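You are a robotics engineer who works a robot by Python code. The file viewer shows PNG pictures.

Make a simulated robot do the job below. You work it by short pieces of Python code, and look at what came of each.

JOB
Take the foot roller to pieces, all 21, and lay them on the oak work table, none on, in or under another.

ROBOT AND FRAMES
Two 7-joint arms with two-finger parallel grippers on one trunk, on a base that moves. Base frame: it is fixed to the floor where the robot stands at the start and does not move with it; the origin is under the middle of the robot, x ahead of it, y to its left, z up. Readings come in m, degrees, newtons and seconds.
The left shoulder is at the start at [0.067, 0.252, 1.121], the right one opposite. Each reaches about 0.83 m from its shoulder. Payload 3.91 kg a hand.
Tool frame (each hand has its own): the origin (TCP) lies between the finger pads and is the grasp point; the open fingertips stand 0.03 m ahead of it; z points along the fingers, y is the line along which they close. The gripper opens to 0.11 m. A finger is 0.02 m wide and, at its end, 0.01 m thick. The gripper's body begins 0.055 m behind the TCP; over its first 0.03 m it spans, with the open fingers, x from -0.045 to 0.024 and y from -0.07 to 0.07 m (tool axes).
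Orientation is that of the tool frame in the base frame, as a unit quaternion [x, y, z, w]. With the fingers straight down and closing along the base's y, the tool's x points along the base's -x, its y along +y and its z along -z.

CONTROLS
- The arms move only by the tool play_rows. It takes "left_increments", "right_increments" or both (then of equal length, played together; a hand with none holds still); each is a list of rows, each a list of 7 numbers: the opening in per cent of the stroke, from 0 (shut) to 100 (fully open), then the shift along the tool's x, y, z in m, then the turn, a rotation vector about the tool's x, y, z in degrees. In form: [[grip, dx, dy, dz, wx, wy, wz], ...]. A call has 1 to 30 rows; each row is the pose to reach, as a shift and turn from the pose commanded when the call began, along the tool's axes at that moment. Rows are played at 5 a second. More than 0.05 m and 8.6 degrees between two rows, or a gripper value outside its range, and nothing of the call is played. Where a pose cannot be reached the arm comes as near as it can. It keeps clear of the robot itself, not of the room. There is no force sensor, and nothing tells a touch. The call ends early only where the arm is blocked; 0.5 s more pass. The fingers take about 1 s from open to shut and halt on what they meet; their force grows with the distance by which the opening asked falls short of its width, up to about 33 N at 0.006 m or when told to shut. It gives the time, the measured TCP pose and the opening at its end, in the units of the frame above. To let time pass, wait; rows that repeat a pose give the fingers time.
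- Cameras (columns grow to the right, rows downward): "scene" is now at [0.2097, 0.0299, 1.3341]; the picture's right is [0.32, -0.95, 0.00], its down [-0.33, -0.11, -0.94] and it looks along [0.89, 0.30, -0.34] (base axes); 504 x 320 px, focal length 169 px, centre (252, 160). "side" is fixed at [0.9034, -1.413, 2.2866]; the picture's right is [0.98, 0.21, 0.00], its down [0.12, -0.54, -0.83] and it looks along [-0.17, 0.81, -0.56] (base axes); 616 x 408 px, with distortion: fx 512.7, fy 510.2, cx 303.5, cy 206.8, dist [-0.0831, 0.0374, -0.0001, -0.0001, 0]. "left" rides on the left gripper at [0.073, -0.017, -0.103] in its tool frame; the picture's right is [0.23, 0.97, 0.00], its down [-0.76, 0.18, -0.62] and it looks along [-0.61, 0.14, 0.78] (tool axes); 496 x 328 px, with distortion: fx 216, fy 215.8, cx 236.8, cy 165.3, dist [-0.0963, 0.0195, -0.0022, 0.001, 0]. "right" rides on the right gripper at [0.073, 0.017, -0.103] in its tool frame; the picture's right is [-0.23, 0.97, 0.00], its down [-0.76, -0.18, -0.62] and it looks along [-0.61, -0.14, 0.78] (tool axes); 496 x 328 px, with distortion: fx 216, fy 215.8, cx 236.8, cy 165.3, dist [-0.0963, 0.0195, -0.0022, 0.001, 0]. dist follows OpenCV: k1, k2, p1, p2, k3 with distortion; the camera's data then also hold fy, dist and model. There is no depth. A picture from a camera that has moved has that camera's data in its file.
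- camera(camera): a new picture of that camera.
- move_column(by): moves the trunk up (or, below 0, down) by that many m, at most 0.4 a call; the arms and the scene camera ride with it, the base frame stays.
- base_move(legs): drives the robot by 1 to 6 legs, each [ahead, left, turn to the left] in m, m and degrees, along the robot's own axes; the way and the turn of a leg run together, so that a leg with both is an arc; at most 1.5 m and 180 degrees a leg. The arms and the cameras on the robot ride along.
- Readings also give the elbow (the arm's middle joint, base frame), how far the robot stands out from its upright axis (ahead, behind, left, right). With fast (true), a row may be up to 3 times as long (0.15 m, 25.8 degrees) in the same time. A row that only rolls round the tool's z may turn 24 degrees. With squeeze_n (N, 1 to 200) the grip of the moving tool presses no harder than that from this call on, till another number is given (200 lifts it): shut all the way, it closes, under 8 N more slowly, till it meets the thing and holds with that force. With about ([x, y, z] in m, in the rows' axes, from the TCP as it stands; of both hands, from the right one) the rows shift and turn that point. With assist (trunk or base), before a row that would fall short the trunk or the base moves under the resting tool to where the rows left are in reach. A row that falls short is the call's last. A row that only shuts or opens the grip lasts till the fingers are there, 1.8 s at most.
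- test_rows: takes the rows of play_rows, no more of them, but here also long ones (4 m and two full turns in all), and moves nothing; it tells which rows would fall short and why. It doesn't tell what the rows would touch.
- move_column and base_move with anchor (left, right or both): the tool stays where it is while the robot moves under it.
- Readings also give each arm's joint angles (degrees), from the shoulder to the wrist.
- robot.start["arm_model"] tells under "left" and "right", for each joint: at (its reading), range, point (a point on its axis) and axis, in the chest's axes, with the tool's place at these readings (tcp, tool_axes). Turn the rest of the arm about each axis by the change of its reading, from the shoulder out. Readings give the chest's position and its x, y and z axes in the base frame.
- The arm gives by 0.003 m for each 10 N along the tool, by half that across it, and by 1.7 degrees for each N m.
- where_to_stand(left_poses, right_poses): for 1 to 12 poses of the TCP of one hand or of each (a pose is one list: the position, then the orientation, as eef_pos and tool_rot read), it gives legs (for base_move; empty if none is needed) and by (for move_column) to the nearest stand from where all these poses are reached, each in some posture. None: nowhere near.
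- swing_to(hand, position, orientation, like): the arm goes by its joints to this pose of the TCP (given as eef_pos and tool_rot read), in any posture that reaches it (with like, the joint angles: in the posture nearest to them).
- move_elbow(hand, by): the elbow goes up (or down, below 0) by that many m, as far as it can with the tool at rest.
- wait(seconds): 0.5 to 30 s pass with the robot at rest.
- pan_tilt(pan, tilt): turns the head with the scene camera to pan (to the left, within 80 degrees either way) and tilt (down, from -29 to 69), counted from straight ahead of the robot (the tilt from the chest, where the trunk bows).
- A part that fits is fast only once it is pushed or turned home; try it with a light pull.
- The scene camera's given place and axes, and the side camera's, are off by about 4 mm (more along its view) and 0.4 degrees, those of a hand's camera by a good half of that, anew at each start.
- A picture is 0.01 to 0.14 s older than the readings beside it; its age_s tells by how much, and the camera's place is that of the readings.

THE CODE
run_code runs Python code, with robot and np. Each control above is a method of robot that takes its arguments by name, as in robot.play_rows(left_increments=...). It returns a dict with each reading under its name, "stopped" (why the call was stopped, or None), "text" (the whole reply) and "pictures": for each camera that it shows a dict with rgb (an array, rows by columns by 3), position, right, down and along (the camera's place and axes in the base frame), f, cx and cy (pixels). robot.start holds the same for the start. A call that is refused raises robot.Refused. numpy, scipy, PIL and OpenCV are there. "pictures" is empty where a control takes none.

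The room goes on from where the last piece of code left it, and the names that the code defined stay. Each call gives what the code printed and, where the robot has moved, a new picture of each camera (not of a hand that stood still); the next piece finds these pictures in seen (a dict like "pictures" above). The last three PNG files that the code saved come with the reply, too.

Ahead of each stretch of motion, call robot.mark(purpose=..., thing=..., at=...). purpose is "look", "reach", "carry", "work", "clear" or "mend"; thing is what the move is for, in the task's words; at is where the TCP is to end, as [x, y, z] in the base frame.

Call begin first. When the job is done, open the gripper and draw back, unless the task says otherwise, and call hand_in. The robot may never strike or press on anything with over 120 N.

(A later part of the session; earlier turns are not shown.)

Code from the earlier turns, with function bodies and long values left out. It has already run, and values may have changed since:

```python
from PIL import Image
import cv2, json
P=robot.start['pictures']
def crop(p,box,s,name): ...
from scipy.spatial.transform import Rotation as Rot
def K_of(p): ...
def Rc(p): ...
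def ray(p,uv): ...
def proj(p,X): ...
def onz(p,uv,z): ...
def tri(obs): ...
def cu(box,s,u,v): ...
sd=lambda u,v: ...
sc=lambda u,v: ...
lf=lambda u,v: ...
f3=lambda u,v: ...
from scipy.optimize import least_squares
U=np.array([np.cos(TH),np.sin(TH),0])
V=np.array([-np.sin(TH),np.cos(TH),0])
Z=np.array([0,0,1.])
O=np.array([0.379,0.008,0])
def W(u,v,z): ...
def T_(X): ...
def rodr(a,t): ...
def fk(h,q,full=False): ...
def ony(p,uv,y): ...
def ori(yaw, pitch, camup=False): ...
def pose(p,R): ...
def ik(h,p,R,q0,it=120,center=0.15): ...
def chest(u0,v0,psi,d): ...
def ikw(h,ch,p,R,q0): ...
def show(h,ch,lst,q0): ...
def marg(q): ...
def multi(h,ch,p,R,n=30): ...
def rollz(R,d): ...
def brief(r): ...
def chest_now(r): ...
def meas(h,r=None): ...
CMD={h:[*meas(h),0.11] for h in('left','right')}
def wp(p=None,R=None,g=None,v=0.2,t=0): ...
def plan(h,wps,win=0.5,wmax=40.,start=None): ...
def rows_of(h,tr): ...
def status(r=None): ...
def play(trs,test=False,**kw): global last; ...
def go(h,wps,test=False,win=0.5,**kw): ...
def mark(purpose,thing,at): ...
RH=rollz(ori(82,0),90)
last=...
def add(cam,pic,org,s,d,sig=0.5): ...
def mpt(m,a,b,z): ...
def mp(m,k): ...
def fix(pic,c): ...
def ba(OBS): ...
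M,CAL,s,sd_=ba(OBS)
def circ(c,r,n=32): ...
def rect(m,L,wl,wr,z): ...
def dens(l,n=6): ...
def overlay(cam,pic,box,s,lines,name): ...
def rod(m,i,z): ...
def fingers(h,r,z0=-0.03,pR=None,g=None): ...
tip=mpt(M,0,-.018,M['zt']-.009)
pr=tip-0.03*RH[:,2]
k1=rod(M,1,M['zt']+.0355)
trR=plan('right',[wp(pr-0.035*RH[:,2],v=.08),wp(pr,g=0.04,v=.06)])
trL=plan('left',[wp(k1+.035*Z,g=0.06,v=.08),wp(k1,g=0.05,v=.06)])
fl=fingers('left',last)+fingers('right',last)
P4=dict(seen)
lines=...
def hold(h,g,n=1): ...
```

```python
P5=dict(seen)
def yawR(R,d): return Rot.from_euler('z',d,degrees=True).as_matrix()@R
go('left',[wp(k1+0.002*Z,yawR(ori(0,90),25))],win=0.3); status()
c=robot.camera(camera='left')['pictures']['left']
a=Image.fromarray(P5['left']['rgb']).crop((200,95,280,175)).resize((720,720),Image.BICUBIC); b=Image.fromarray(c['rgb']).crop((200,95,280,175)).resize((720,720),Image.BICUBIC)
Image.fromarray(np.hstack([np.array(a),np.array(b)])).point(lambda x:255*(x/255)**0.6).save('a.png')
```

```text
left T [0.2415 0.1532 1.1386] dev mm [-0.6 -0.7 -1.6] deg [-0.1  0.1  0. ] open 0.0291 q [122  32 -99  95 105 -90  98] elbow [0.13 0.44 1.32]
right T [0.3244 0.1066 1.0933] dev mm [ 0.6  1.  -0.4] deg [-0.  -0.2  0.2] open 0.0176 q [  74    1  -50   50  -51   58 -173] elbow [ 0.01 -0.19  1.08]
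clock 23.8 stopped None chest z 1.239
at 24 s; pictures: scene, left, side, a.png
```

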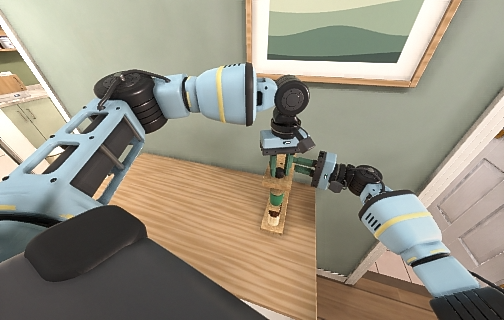

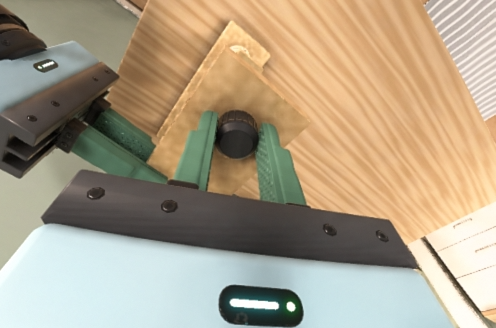

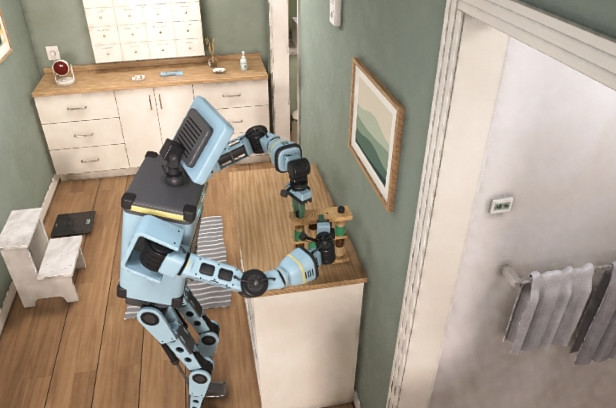

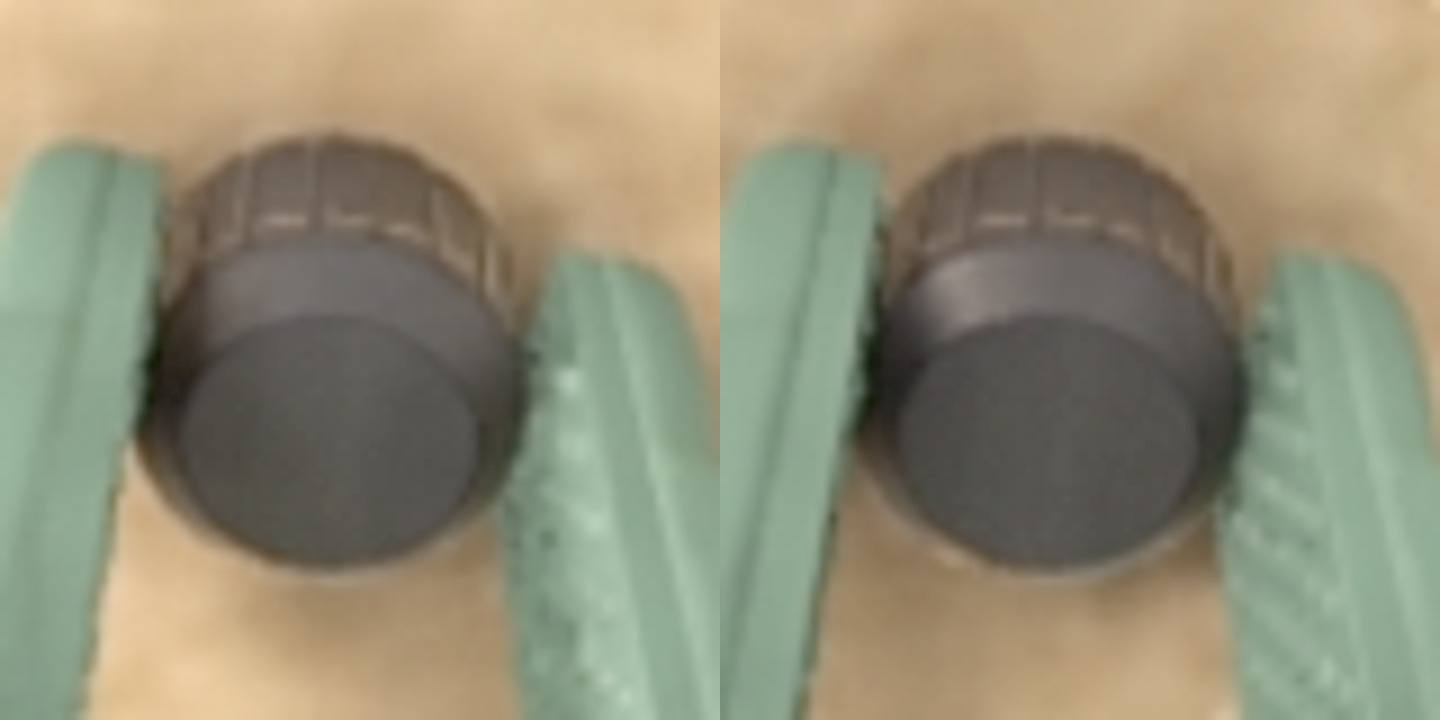

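```python
def go_roll(h,p,deg,step=14.):
    # roll about the upright axis, with a smooth start and end, rising to p
    p0,R0,g=CMD[h]; n=int(np.ceil(abs(deg)/step*1.25))+1
    s=np.arange(1,n+1)/n; s=0.5*s+0.5*(3*s**2-2*s**3)
    return [(p0+(p-p0)*a,yawR(R0,deg*a),g) for a in s]
tr=go_roll('left',k1+0.004*Z,70,8.4)
play({'left':tr}); status()
c=robot.camera(camera='left')['pictures']['left']; crop(c,(160,60,320,200),6,'a.png')
```

```text
left T [0.2442 0.1539 1.1386] dev mm [ 2.1  0.  -3.6] deg [-0.1  0.1 -0.2] open 0.0291 q [ 127   32 -105   95  109  -86  166] elbow [0.12 0.44 1.34]
right T [0.3253 0.1071 1.0941] dev mm [1.4 1.5 0.4] deg [-0.5  0.1  0.5] open 0.0176 q [  74    2  -51   52  -51   57 -172] elbow [ 0.01 -0.19  1.08]
clock 26.4 stopped None chest z 1.2356
at 26 s; pictures: scene, left, side, a.png
```

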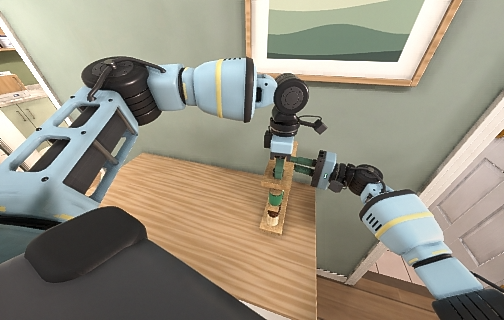

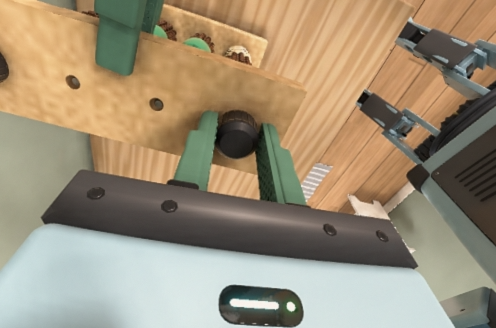

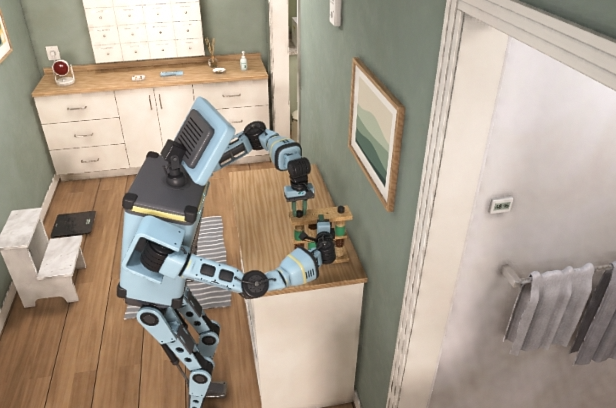

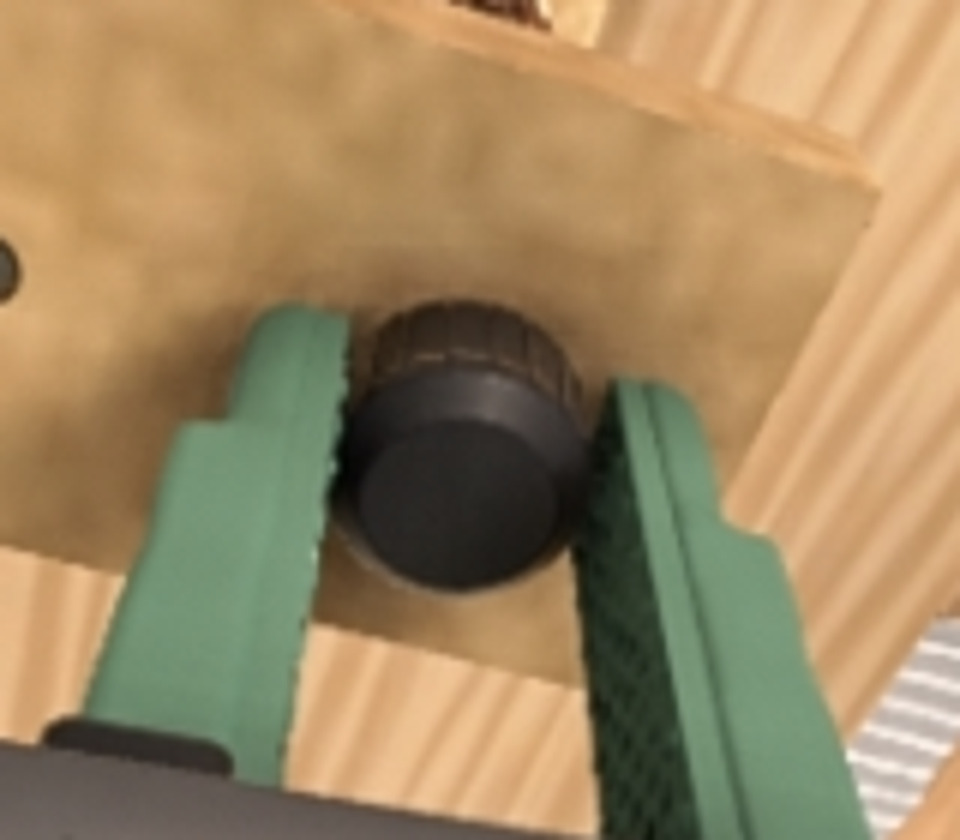

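```python
def rows_of(h,tr):
    p0,R0,_=CMD[h]; out=[]; prev=np.zeros(3)
    for p,R,g in tr:
        rv=Rot.from_matrix(R0.T@R).as_rotvec(); n=np.linalg.norm(rv)
        if n>1e-9:
            alt=rv*(n-2*np.pi)/n
            if np.linalg.norm(alt-prev)<np.linalg.norm(rv-prev): rv=alt
        prev=rv
        out.append([float(np.clip(g/0.11*100,0,100))]+np.round(R0.T@(p-p0),6).tolist()+np.round(np.degrees(rv),4).tolist())
    return out
def roll_rows(p,R0,g,deg,step=22.):
    w=[0.35,0.7]; n=max(0,int(np.ceil(abs(deg)/step-2.1))); w=np.array(w+[1]*n+w[::-1]); s=np.cumsum(w)/w.sum()
    return [(p,yawR(R0,deg*a),g) for a in s]
R0=CMD['left'][1]; pn=k1+0.0005*Z
trB=[(pn,R0,0.0),(pn,R0,0.042)]+roll_rows(pn,R0,0.042,-320)
play({'left':trB},test=True);
```

```text
rows 19 | every row is in reach
at 26 s; pictures: scene, side
```

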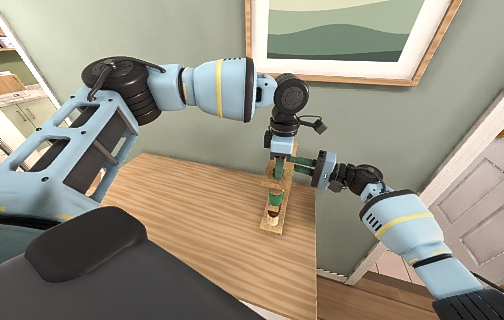

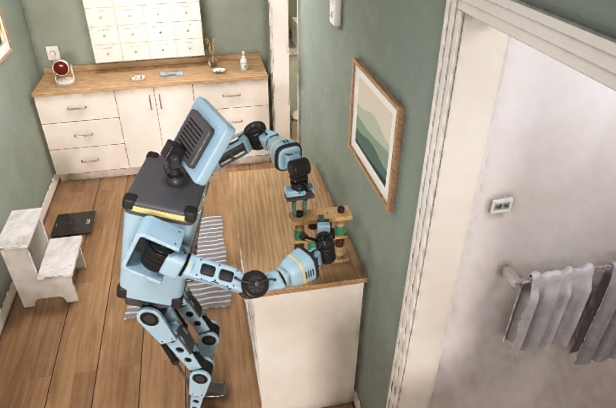

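```python
c95=c
def rectify(cam,pic,z,u0,u1,v0,v1,res=0.0003):
    q=fix(pic,CAL[cam]); us=np.arange(u0,u1,res); vs=np.arange(v0,v1,res)
    uu,vv=np.meshgrid(us[::-1],vs[::-1],indexing='ij'); X=O+uu[...,None]*U+vv[...,None]*V+z*Z
    uv=proj(q,X.reshape(-1,3)).reshape(*uu.shape,2).astype(np.float32)
    return cv2.remap(pic['rgb'],uv[...,0],uv[...,1],cv2.INTER_CUBIC)
ims=[rectify('left',p_,M['zt'],.19,.38,.10,.21,0.0002) for p_ in (P4['left'],P5['left'],c95)]
im=np.hstack(ims).copy()
for i in range(3):
    for u,v in [T_(x)[:2] for x in rect(M,M['L'],M['wl'],M['wr'],0)+[rod(M,j,0) for j in (1,2,3)]]:
        cv2.drawMarker(im,(int((.21-v)/.0002)+i*ims[0].shape[1],int((.38-u)/.0002)),(255,0,255),cv2.MARKER_CROSS,15,1)
Image.fromarray(im).save('a.png')
print([p_['position'][2] for p_ in (P4['left'],P5['left'],c95)])
```

```text
[np.float64(1.2411), np.float64(1.2426), np.float64(1.2414)]
at 26 s; pictures: a.png
```

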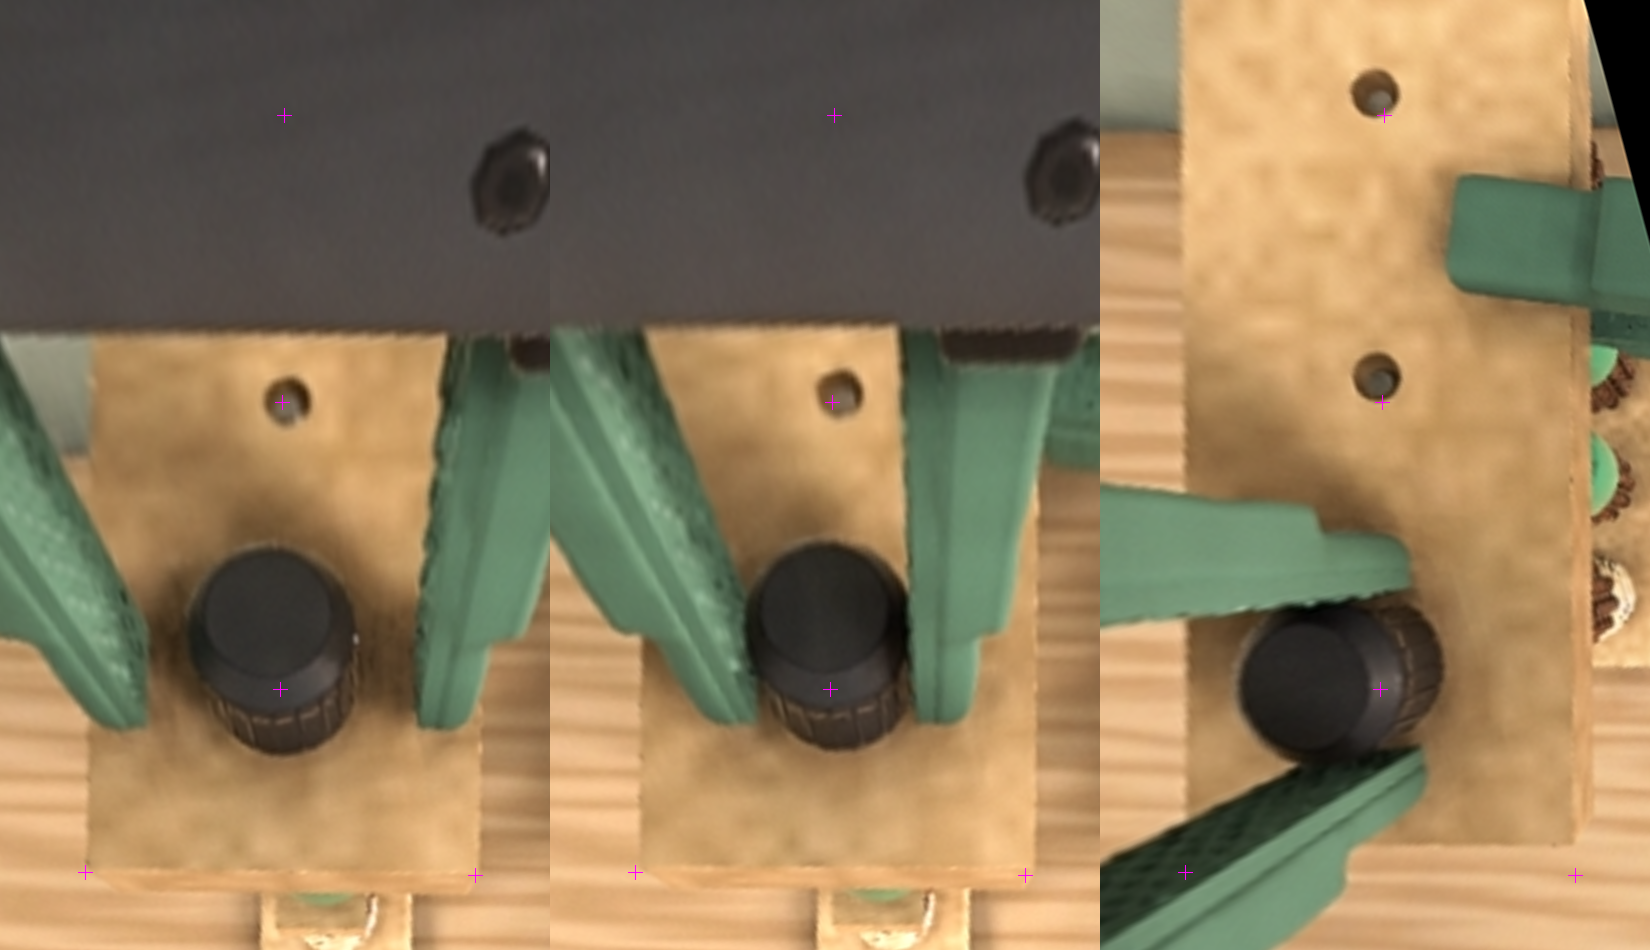

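```python
pn=k1+0.001*Z
trB=[(pn,R0,0.0),(pn,R0,0.042)]+roll_rows(pn,R0,0.042,-320)
trB.append((pn,trB[-1][1],0.0))
play({'left':trB}); status(); cA=robot.camera(camera='left')['pictures']['left']
R0=CMD['left'][1]; pu=pn+0.003*Z
trF=[(pu,R0,0.0)]+roll_rows(pu,R0,0.0,320)
play({'left':trF}); status(); cB=robot.camera(camera='left')['pictures']['left']
Image.fromarray(np.hstack([rectify('left',p_,M['zt'],.19,.38,.10,.21,0.0002) for p_ in (c95,cA,cB)])).save('a.png')
print([p_['position'][2] for p_ in (c95,cA,cB)])
```

```text
left T [0.2438 0.1545 1.1391] dev mm [ 1.7  0.6 -0.1] deg [ 0.1 -0.1 -0.2] open 0.029 q [ 112   32  -85   95   98  -99 -151] elbow [0.13 0.44 1.28]
right T [0.3251 0.107  1.094 ] dev mm [1.2 1.5 0.3] deg [-0.3  0.1  0.2] open 0.0176 q [  74    1  -51   51  -51   58 -172] elbow [ 0.01 -0.19  1.08]
clock 31.7 stopped None chest z 1.2374
left T [0.2425 0.1546 1.1401] dev mm [ 0.3  0.8 -2.1] deg [-0.2 -0.1  0.1] open 0.029 q [ 128   31 -106   95  110  -85  166] elbow [0.12 0.44 1.34]
right T [0.3246 0.1061 1.0933] dev mm [ 0.7  0.5 -0.4] deg [-0.3  0.   0.3] open 0.0176 q [  74    2  -51   52  -51   58 -172] elbow [ 0.01 -0.19  1.08]
clock 35.7 stopped None chest z 1.2355
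[np.float64(1.2414), np.float64(1.2414), np.float64(1.2439)]
at 36 s; pictures: scene, side, a.png
```

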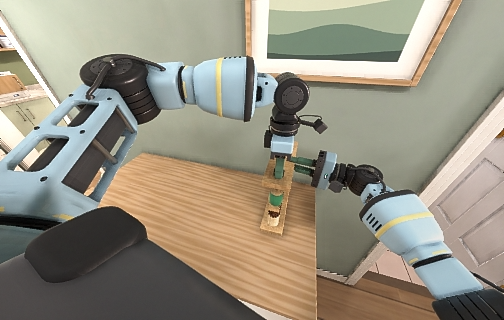

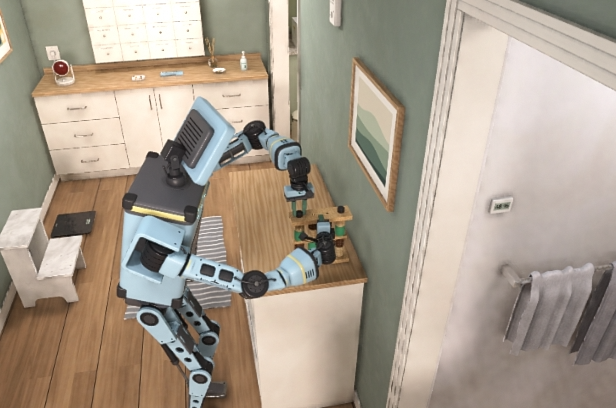

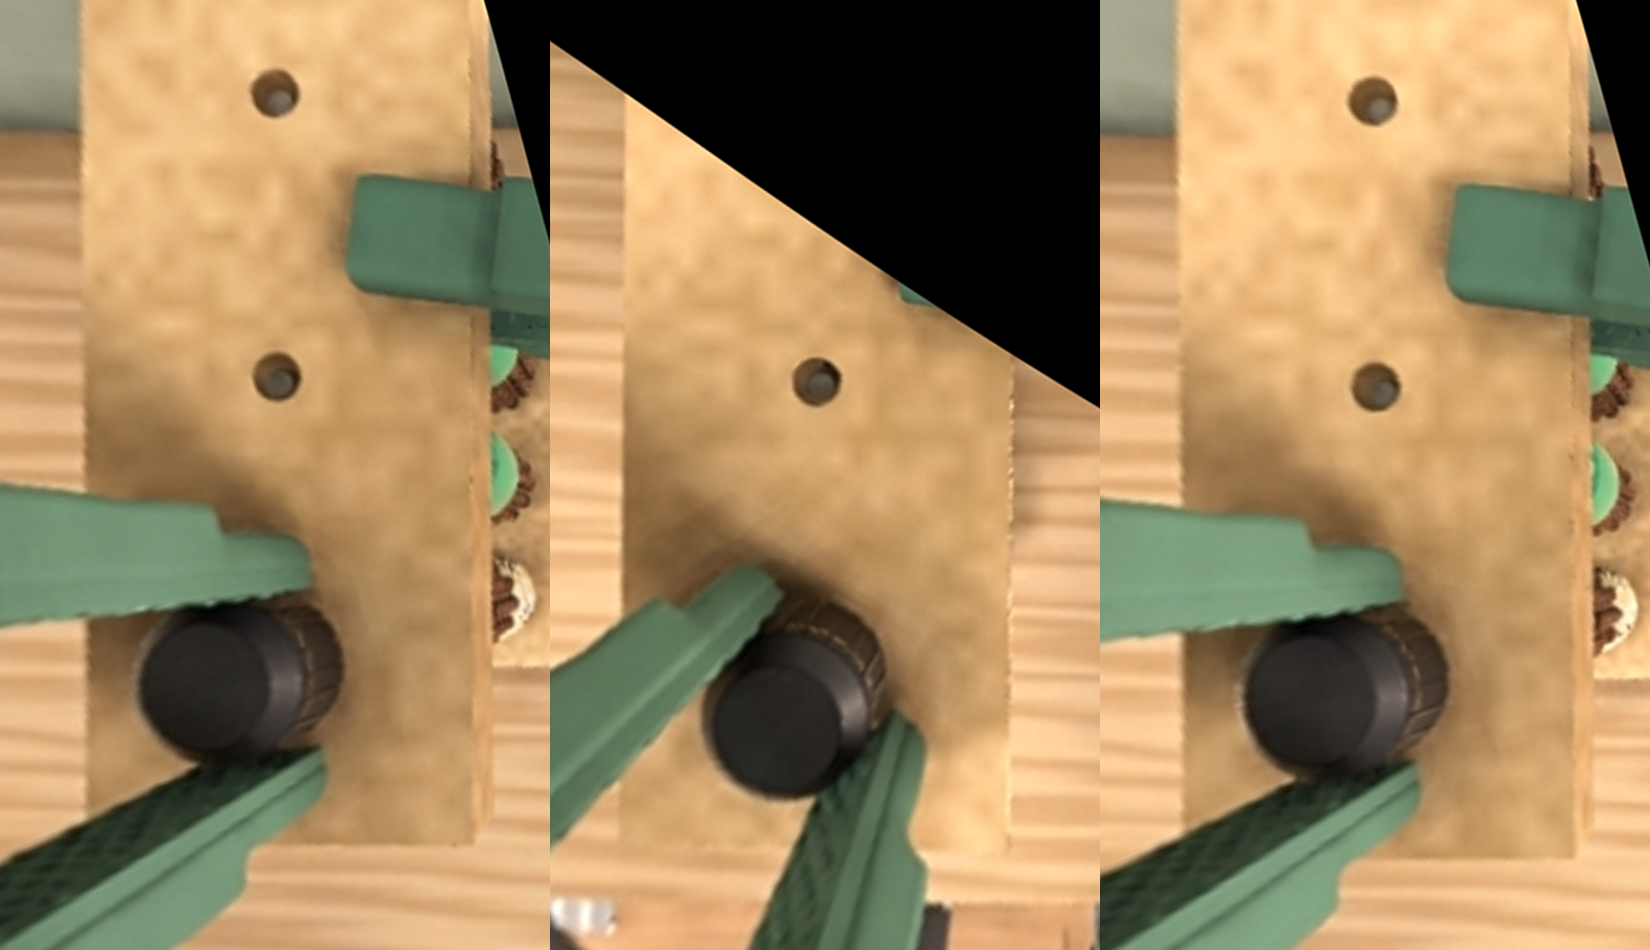

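```python
prh=CMD['right'][0].copy()
mark('work','near cap, pulled off its rod',k1+0.010*Z)
play({'left':plan('left',[wp(k1+0.010*Z,t=0.8)],0.2),'right':plan('right',[wp(prh-0.0025*Z,t=0.6)],0.2)}); status()
```

```text
left T [0.2455 0.154  1.142 ] dev mm [ 3.3  0.2 -6.2] deg [-0.2  0.1 -0.2] open 0.029 q [ 128   31 -106   94  110  -86  166] elbow [0.12 0.44 1.35]
right T [0.3261 0.1067 1.0945] dev mm [2.3 1.1 3.3] deg [0.3 0.3 0.3] open 0.0176 q [  74    1  -49   51  -53   59 -172] elbow [ 0.01 -0.19  1.08]
clock 36.8 stopped None chest z 1.2379
at 37 s; pictures: scene, side
```

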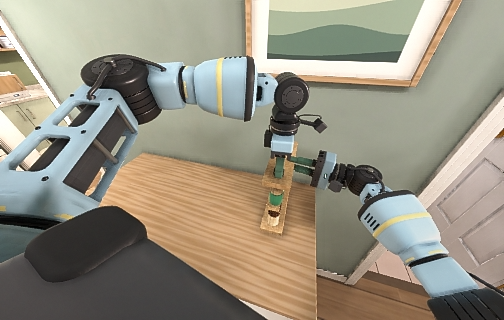

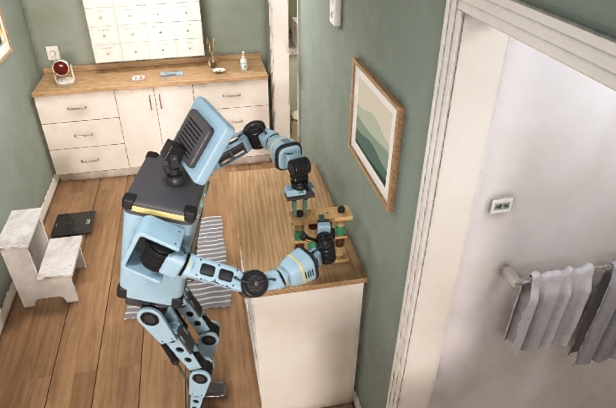

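```python
cC=robot.camera(camera='left')['pictures']['left']; cR=robot.camera(camera='right')['pictures']['right']
Image.fromarray(np.hstack([rectify('left',p_,M['zt'],.19,.38,.10,.21,0.0002) for p_ in (c95,cB,cC)])).save('a.png')
Image.fromarray(np.hstack([np.array(Image.fromarray(p_['rgb']).crop((0,0,300,260)).resize((900,780),Image.BICUBIC)) for p_ in (P5['right'],cR)])).save('b.png')
Image.fromarray(np.hstack([np.array(Image.fromarray(p_['rgb']).crop((195,90,285,180)).resize((630,630),Image.BICUBIC)) for p_ in (cA,cB,cC)])).point(lambda x:255*(x/255)**0.6).save('c.png')
```

```text
at 37 s; pictures: a.png, b.png, c.png
```

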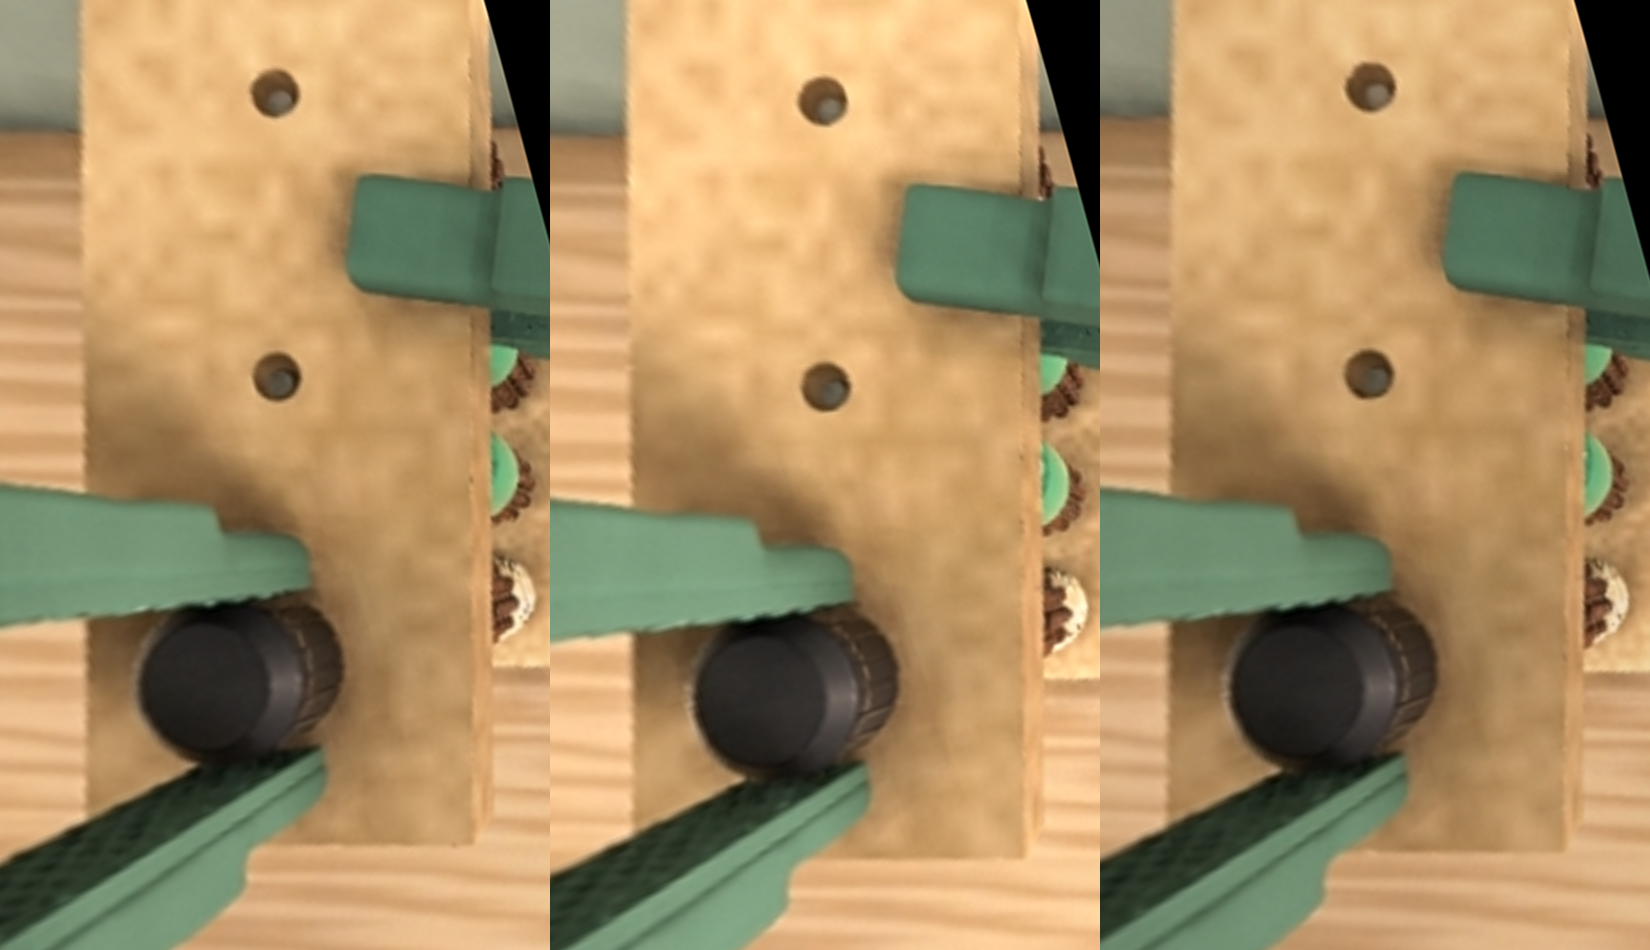

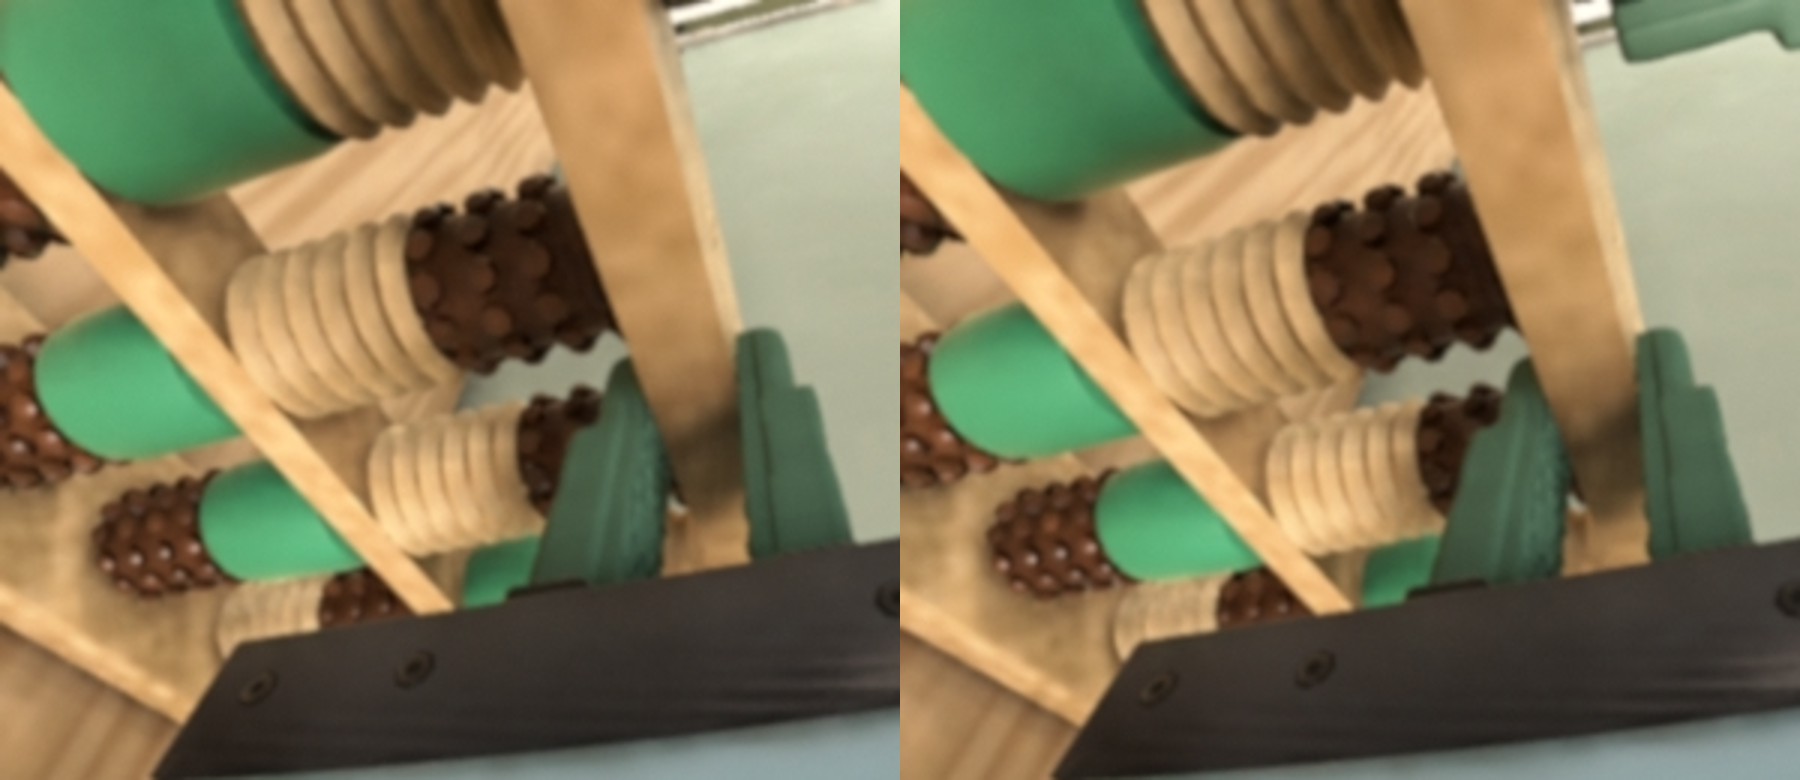

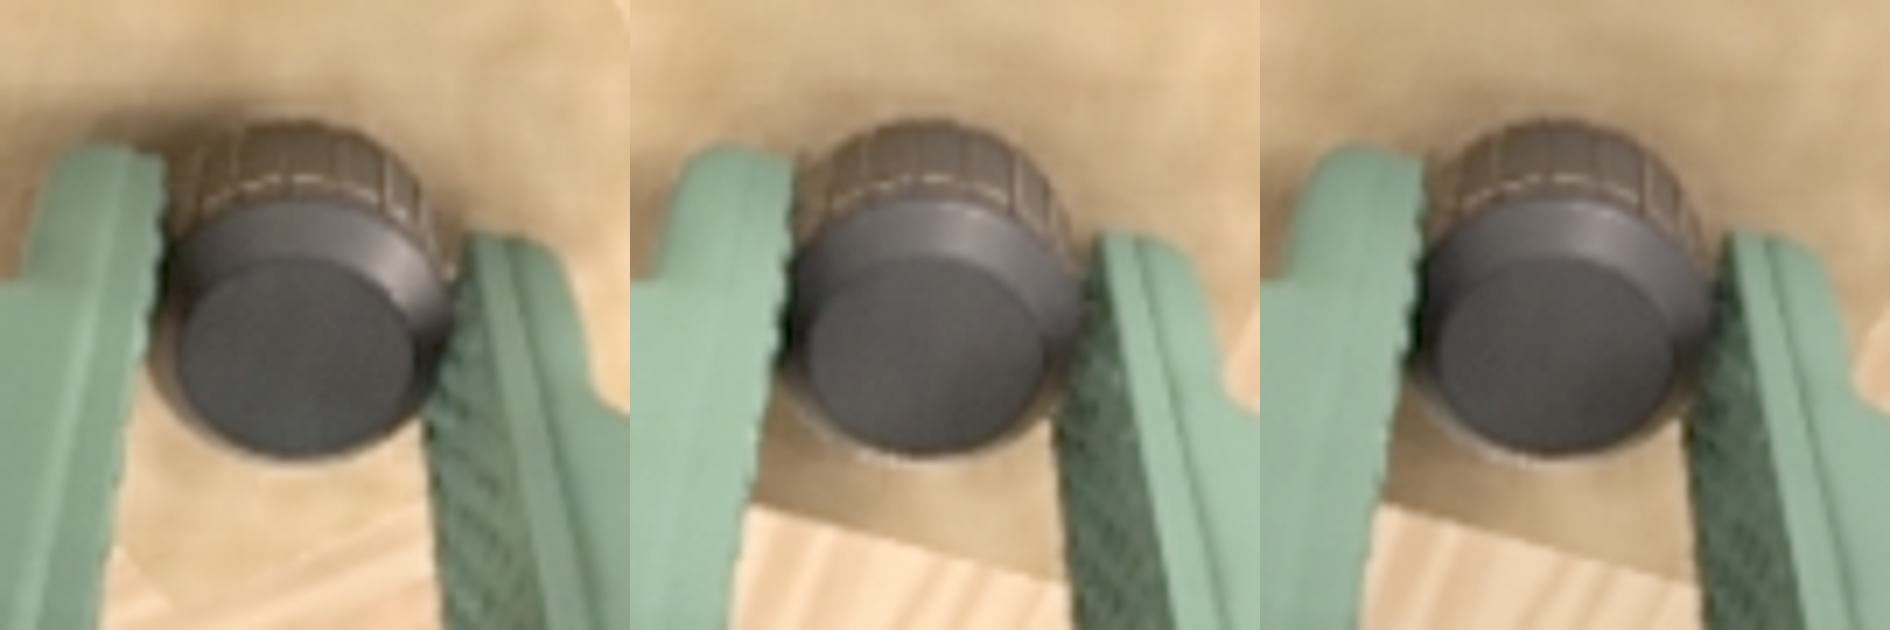

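```python
from scipy import ndimage as ndi
def edge_pts(img,c,n,L=12):
    # strongest colour step along n through c
    s=np.arange(-L,L+.01,.25); xy=c+np.outer(s,n)
    pr=np.stack([ndi.map_coordinates(img[...,k].astype(float),xy[:,::-1].T,order=3) for k in range(3)],1)
    g=np.linalg.norm(ndi.gaussian_filter1d(pr,4,axis=0,order=1),axis=1); i=np.argmax(g[8:-8])+8
    w=np.clip(g[i-8:i+9]-0.5*g[i],0,None); return c+n*(s[i-8:i+9]@w/w.sum())
def fitcirc(pts):
    f=lambda x:np.hypot(*(pts-x[:2]).T)-x[2]
    s=least_squares(f,np.r_[pts.mean(0),20],loss='soft_l1',f_scale=0.7); return s.x
def circle(img,c,r,a0=0,a1=360,L=8):
    x=np.r_[c,r]
    for it in range(2):
        pts=np.array([edge_pts(img,x[:2]+x[2]*n,n,L) for n in [np.array([np.cos(t),np.sin(t)]) for t in np.radians(np.arange(a0,a1,6))]]); x=fitcirc(pts)
    return x
for nm,p_,h2,h3,kc in [('c95',c95,(277,377),(275,93),(205,683)),('cB',cB,(277,387),(273,101),(210,700)),('cC',cC,(269,374),(270,87),(197,685))]:
    im=rectify('left',p_,M['zt'],.19,.38,.10,.21,0.0002); hc=fix(p_,CAL['left'])['position'][2]-M['zt']
    a=circle(im,h2,24);b=circle(im,h3,24);k=circle(im,kc,64,-100,100,7);k2=circle(im,kc,64,0,360,7)
    d=np.linalg.norm(a[:2]-b[:2])
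    print(nm,a,b,'spacing',round(d,2),'plate dist mm',round(hc*286.5/d*1000,2),'knob',k,k2,'knob dist*R',round(hc/k2[2]*56*1000,2))
# same grip: plate texture alignment cA->cB
def ecc(a,b,mask,w0):
    g=lambda x:(lambda y:cv2.GaussianBlur(y,(0,0),2)-cv2.GaussianBlur(y,(0,0),20))(np.log(cv2.cvtColor(x,cv2.COLOR_RGB2GRAY).astype(np.float32)+5))
    return cv2.findTransformECC(g(a),g(b),np.float32(w0),cv2.MOTION_AFFINE,(3,200,1e-7),mask,1)
I={n:rectify('left',p_,M['zt'],.19,.38,.10,.21,0.0002) for n,p_ in dict(c95=c95,cA=cA,cB=cB,cC=cC).items()}
mk=np.zeros(I['cB'].shape[:2],np.uint8); mk[30:440,110:320]=1
print(ecc(I['c95'],I['cB'],mk,[[1,0,0],[0,1,9]]))
Image.fromarray(np.hstack([np.array(Image.fromarray(p_['rgb']).crop((195,90,285,180)).resize((810,810),Image.BICUBIC)) for p_ in (c95,cB)])).point(lambda x:255*(x/255)**0.6).save('c.png')
```

```text
c95 [276.3966 376.5385  24.0051] [274.6372  92.9766  23.8221] spacing 283.57 plate dist mm 140.27 knob [207.5375 686.3346  62.0439] [203.2982 687.3887  65.1146] knob dist*R 119.4
cB [275.3794 386.8087  24.3508] [272.6134 100.921   24.2562] spacing 285.9 plate dist mm 141.63 knob [212.5601 700.0156  63.8824] [209.1184 701.4618  66.4589] knob dist*R 119.09
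cC [268.6316 374.2359  24.517 ] [270.3672  86.8987  24.6733] spacing 287.34 plate dist mm 142.61 knob [200.0181 690.2597  63.8201] [195.8816 691.7214  66.7722] knob dist*R 119.95
(0.9869320452188393, array([[ 1.0181,  0.0025, -7.2617],
       [-0.0072,  1.0078,  8.9187]], dtype=float32))
at 37 s; pictures: c.png
```

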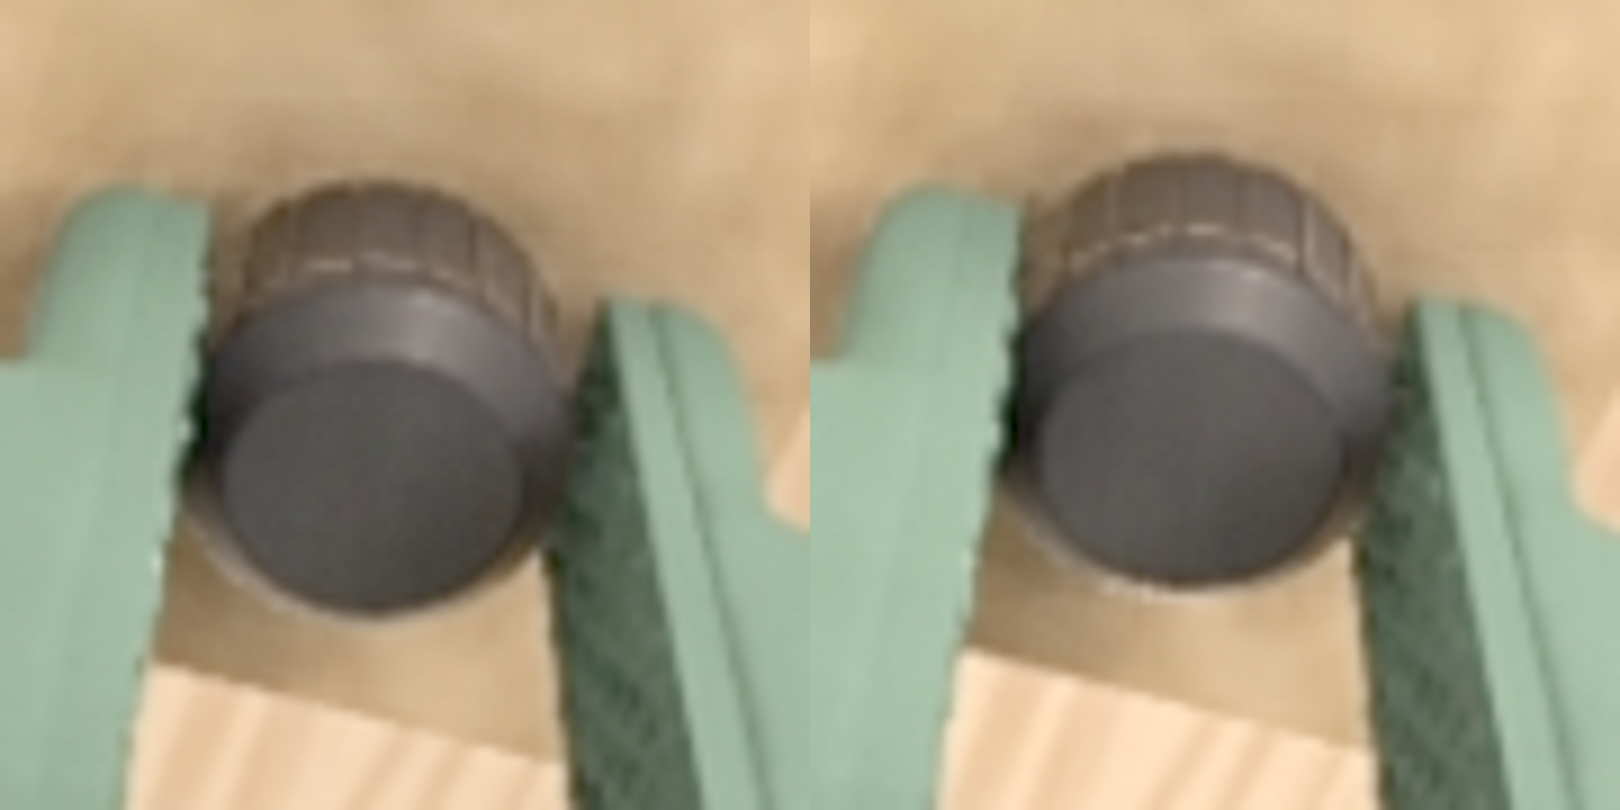

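```python
k1c=k1+0.0008*U-0.0004*V
mark('work','near knob, unscrewed',k1c+0.005*Z)
def stroke(pn,deg=320,rise=0.0035,right=None,gopen=0.042):
    R0=CMD['left'][1]
    trB=[(pn,R0,0.0),(pn,R0,gopen)]+roll_rows(pn,R0,gopen,-deg)
    trB.append((pn,trB[-1][1],0.0))
    d={'left':trB}
    if right is not None: d['right']=right
    play(d); a=last; ca=robot.camera(camera='left')['pictures']['left']
    R0=CMD['left'][1]; pu=pn+rise*Z
    play({'left':[(pu,R0,0.0)]+roll_rows(pu,R0,0.0,deg)}); cb=robot.camera(camera='left')['pictures']['left']
    print('z',a['left_eef_pos'][2],last['left_eef_pos'][2],'cam',ca['position'][2],cb['position'][2],'cmd',pn[2],pu[2]); status()
    return ca,cb
play({'left':[(k1+0.006*Z,CMD['left'][1],0.0)],'right':[(prh-0.001*Z,RH,0.0)]},test=True)
cD0,cD=stroke(k1c+0.002*Z,right=[(prh-0.0005*Z,RH,0.0)])
Image.fromarray(np.hstack([rectify('left',p_,M['zt'],.19,.38,.10,.21,0.0002) for p_ in (c95,cB,cD)])).save('a.png')
```

```text
rows 1 | every row is in reach
z 1.1416 1.1418 cam 1.2435 1.245 cmd 1.1402245836110168 1.1437245836110168
left T [0.244  0.1531 1.1418] dev mm [ 1.  -0.3 -1.9] deg [-0.2  0.1  0.1] open 0.0283 q [ 127   31 -106   94  110  -86  166] elbow [0.12 0.43 1.35]
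right T [0.3246 0.1069 1.0927] dev mm [ 0.7  1.3 -0.5] deg [0.  0.  0.2] open 0.0176 q [  73    1  -49   51  -53   59 -172] elbow [ 0.01 -0.19  1.08]
clock 45.7 stopped None chest z 1.2373
at 46 s; pictures: scene, side, a.png
```

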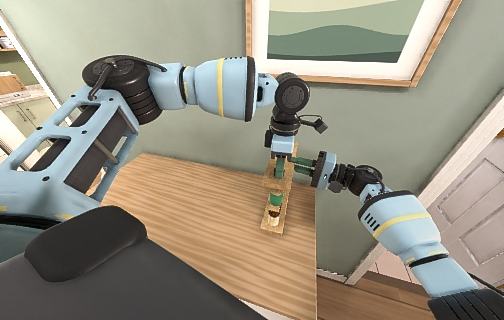

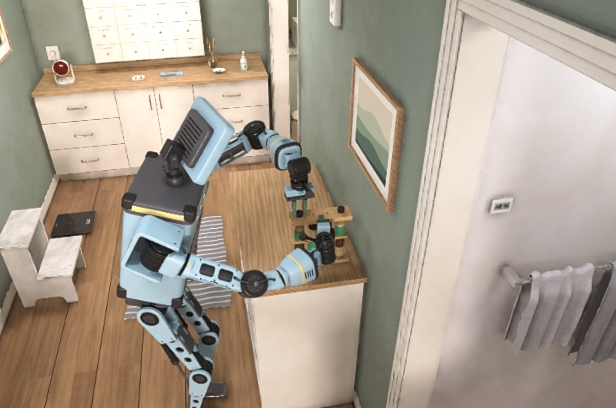

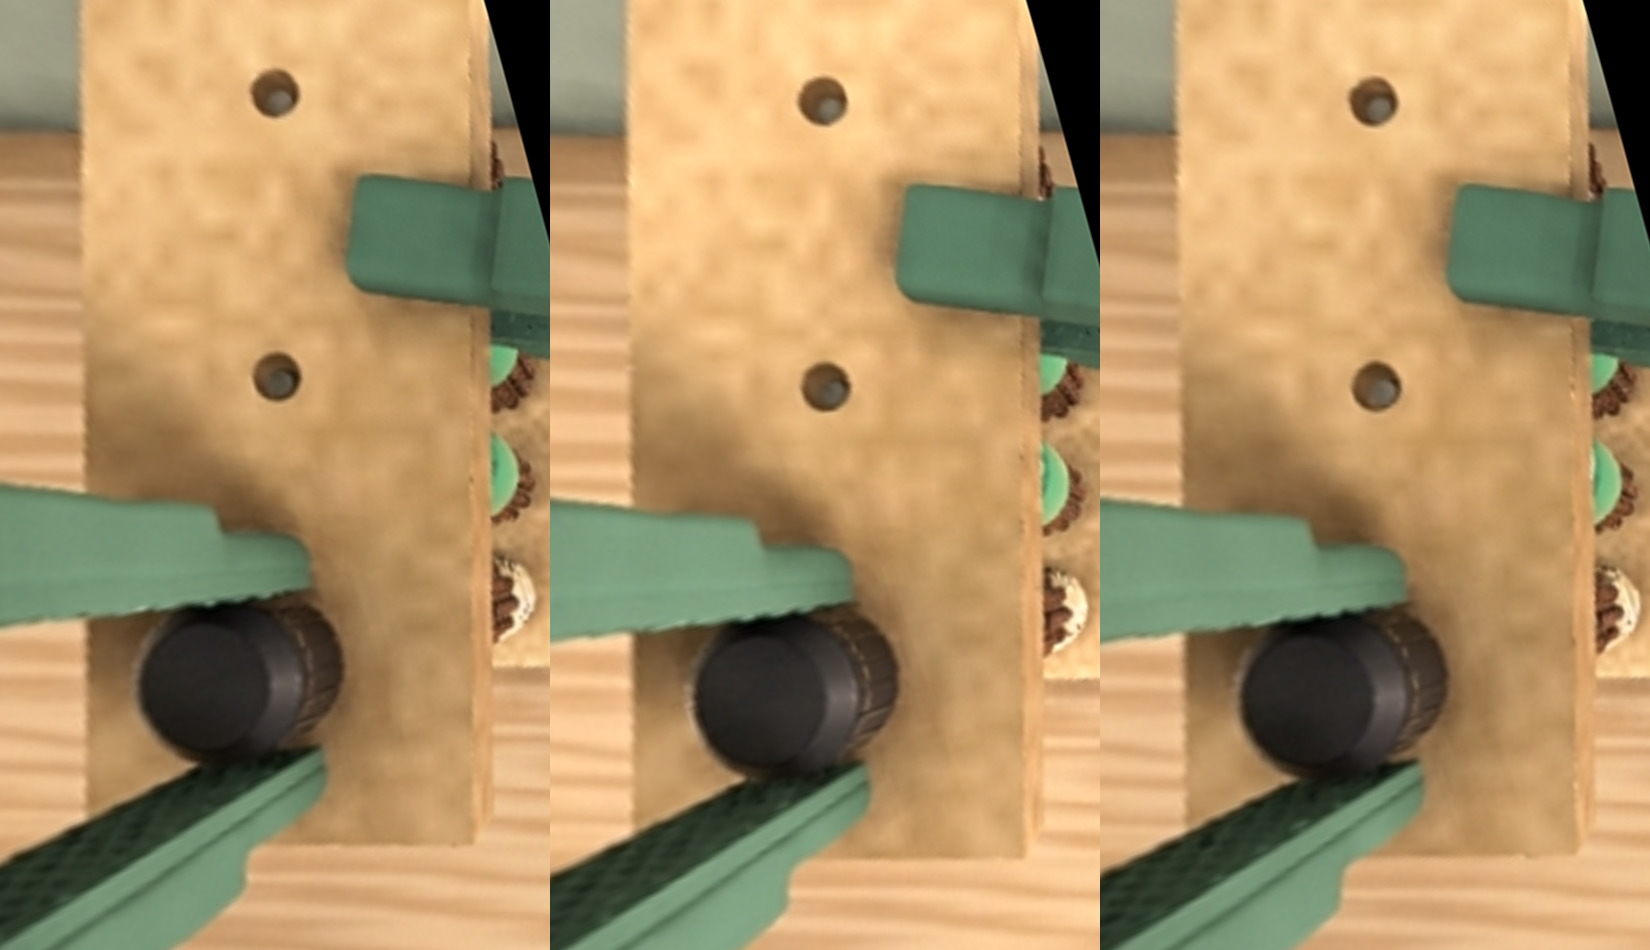

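```python
def kmeasure(nm,p_,h2,h3,kc):
    im=rectify('left',p_,M['zt'],.19,.38,.10,.21,0.0002); q=fix(p_,CAL['left']); hc=q['position'][2]-M['zt']
    a=circle(im,h2,24);b=circle(im,h3,24);k=circle(im,kc,64,-100,100,7);k2=circle(im,kc,64,0,360,7)
    kb=circle(im,(kc[0]+65,kc[1]-20),70,-60,50,9)
    d=np.linalg.norm(a[:2]-b[:2])
    print(nm,'plate dist mm',round(hc*286.5/d*1000,2),'knob dist',round(hc/k[2]*54*1000,2),round(hc/k2[2]*56*1000,2),'top centre - hole2',(k2[:2]-a[:2]).round(1),'skirt edge',round(kb[0]+kb[2]-a[0],1))
for a in [('c95',c95,(277,377),(275,93),(205,683)),('cB',cB,(277,387),(273,101),(210,700)),('cC',cC,(269,374),(270,87),(197,685)),('cD',cD,(277,386),(274,101),(207,702))]: kmeasure(*a)
Image.fromarray(np.hstack([np.array(Image.fromarray(p_['rgb']).crop((195,90,285,180)).resize((630,630),Image.BICUBIC)) for p_ in (cB,cD0,cD)])).point(lambda x:255*(x/255)**0.6).save('c.png')
Image.fromarray(np.hstack([np.array(Image.fromarray(p_['rgb']).crop((285,195,315,230)).resize((450,525),Image.BICUBIC)) for p_ in (P['side'],P4['side'],seen['side'])])).save('b.png')
```

```text
c95 plate dist mm 140.27 knob dist 120.84 119.4 top centre - hole2 [-73.1 310.9] skirt edge 67.2
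cB plate dist mm 141.63 knob dist 119.47 119.09 top centre - hole2 [-66.3 314.7] skirt edge 73.3
cC plate dist mm 142.61 knob dist 121.02 119.95 top centre - hole2 [-72.8 317.5] skirt edge 69.1
cD plate dist mm 143.07 knob dist 120.84 120.06 top centre - hole2 [-70.  314.4] skirt edge 71.5
at 46 s; pictures: c.png, b.png
```

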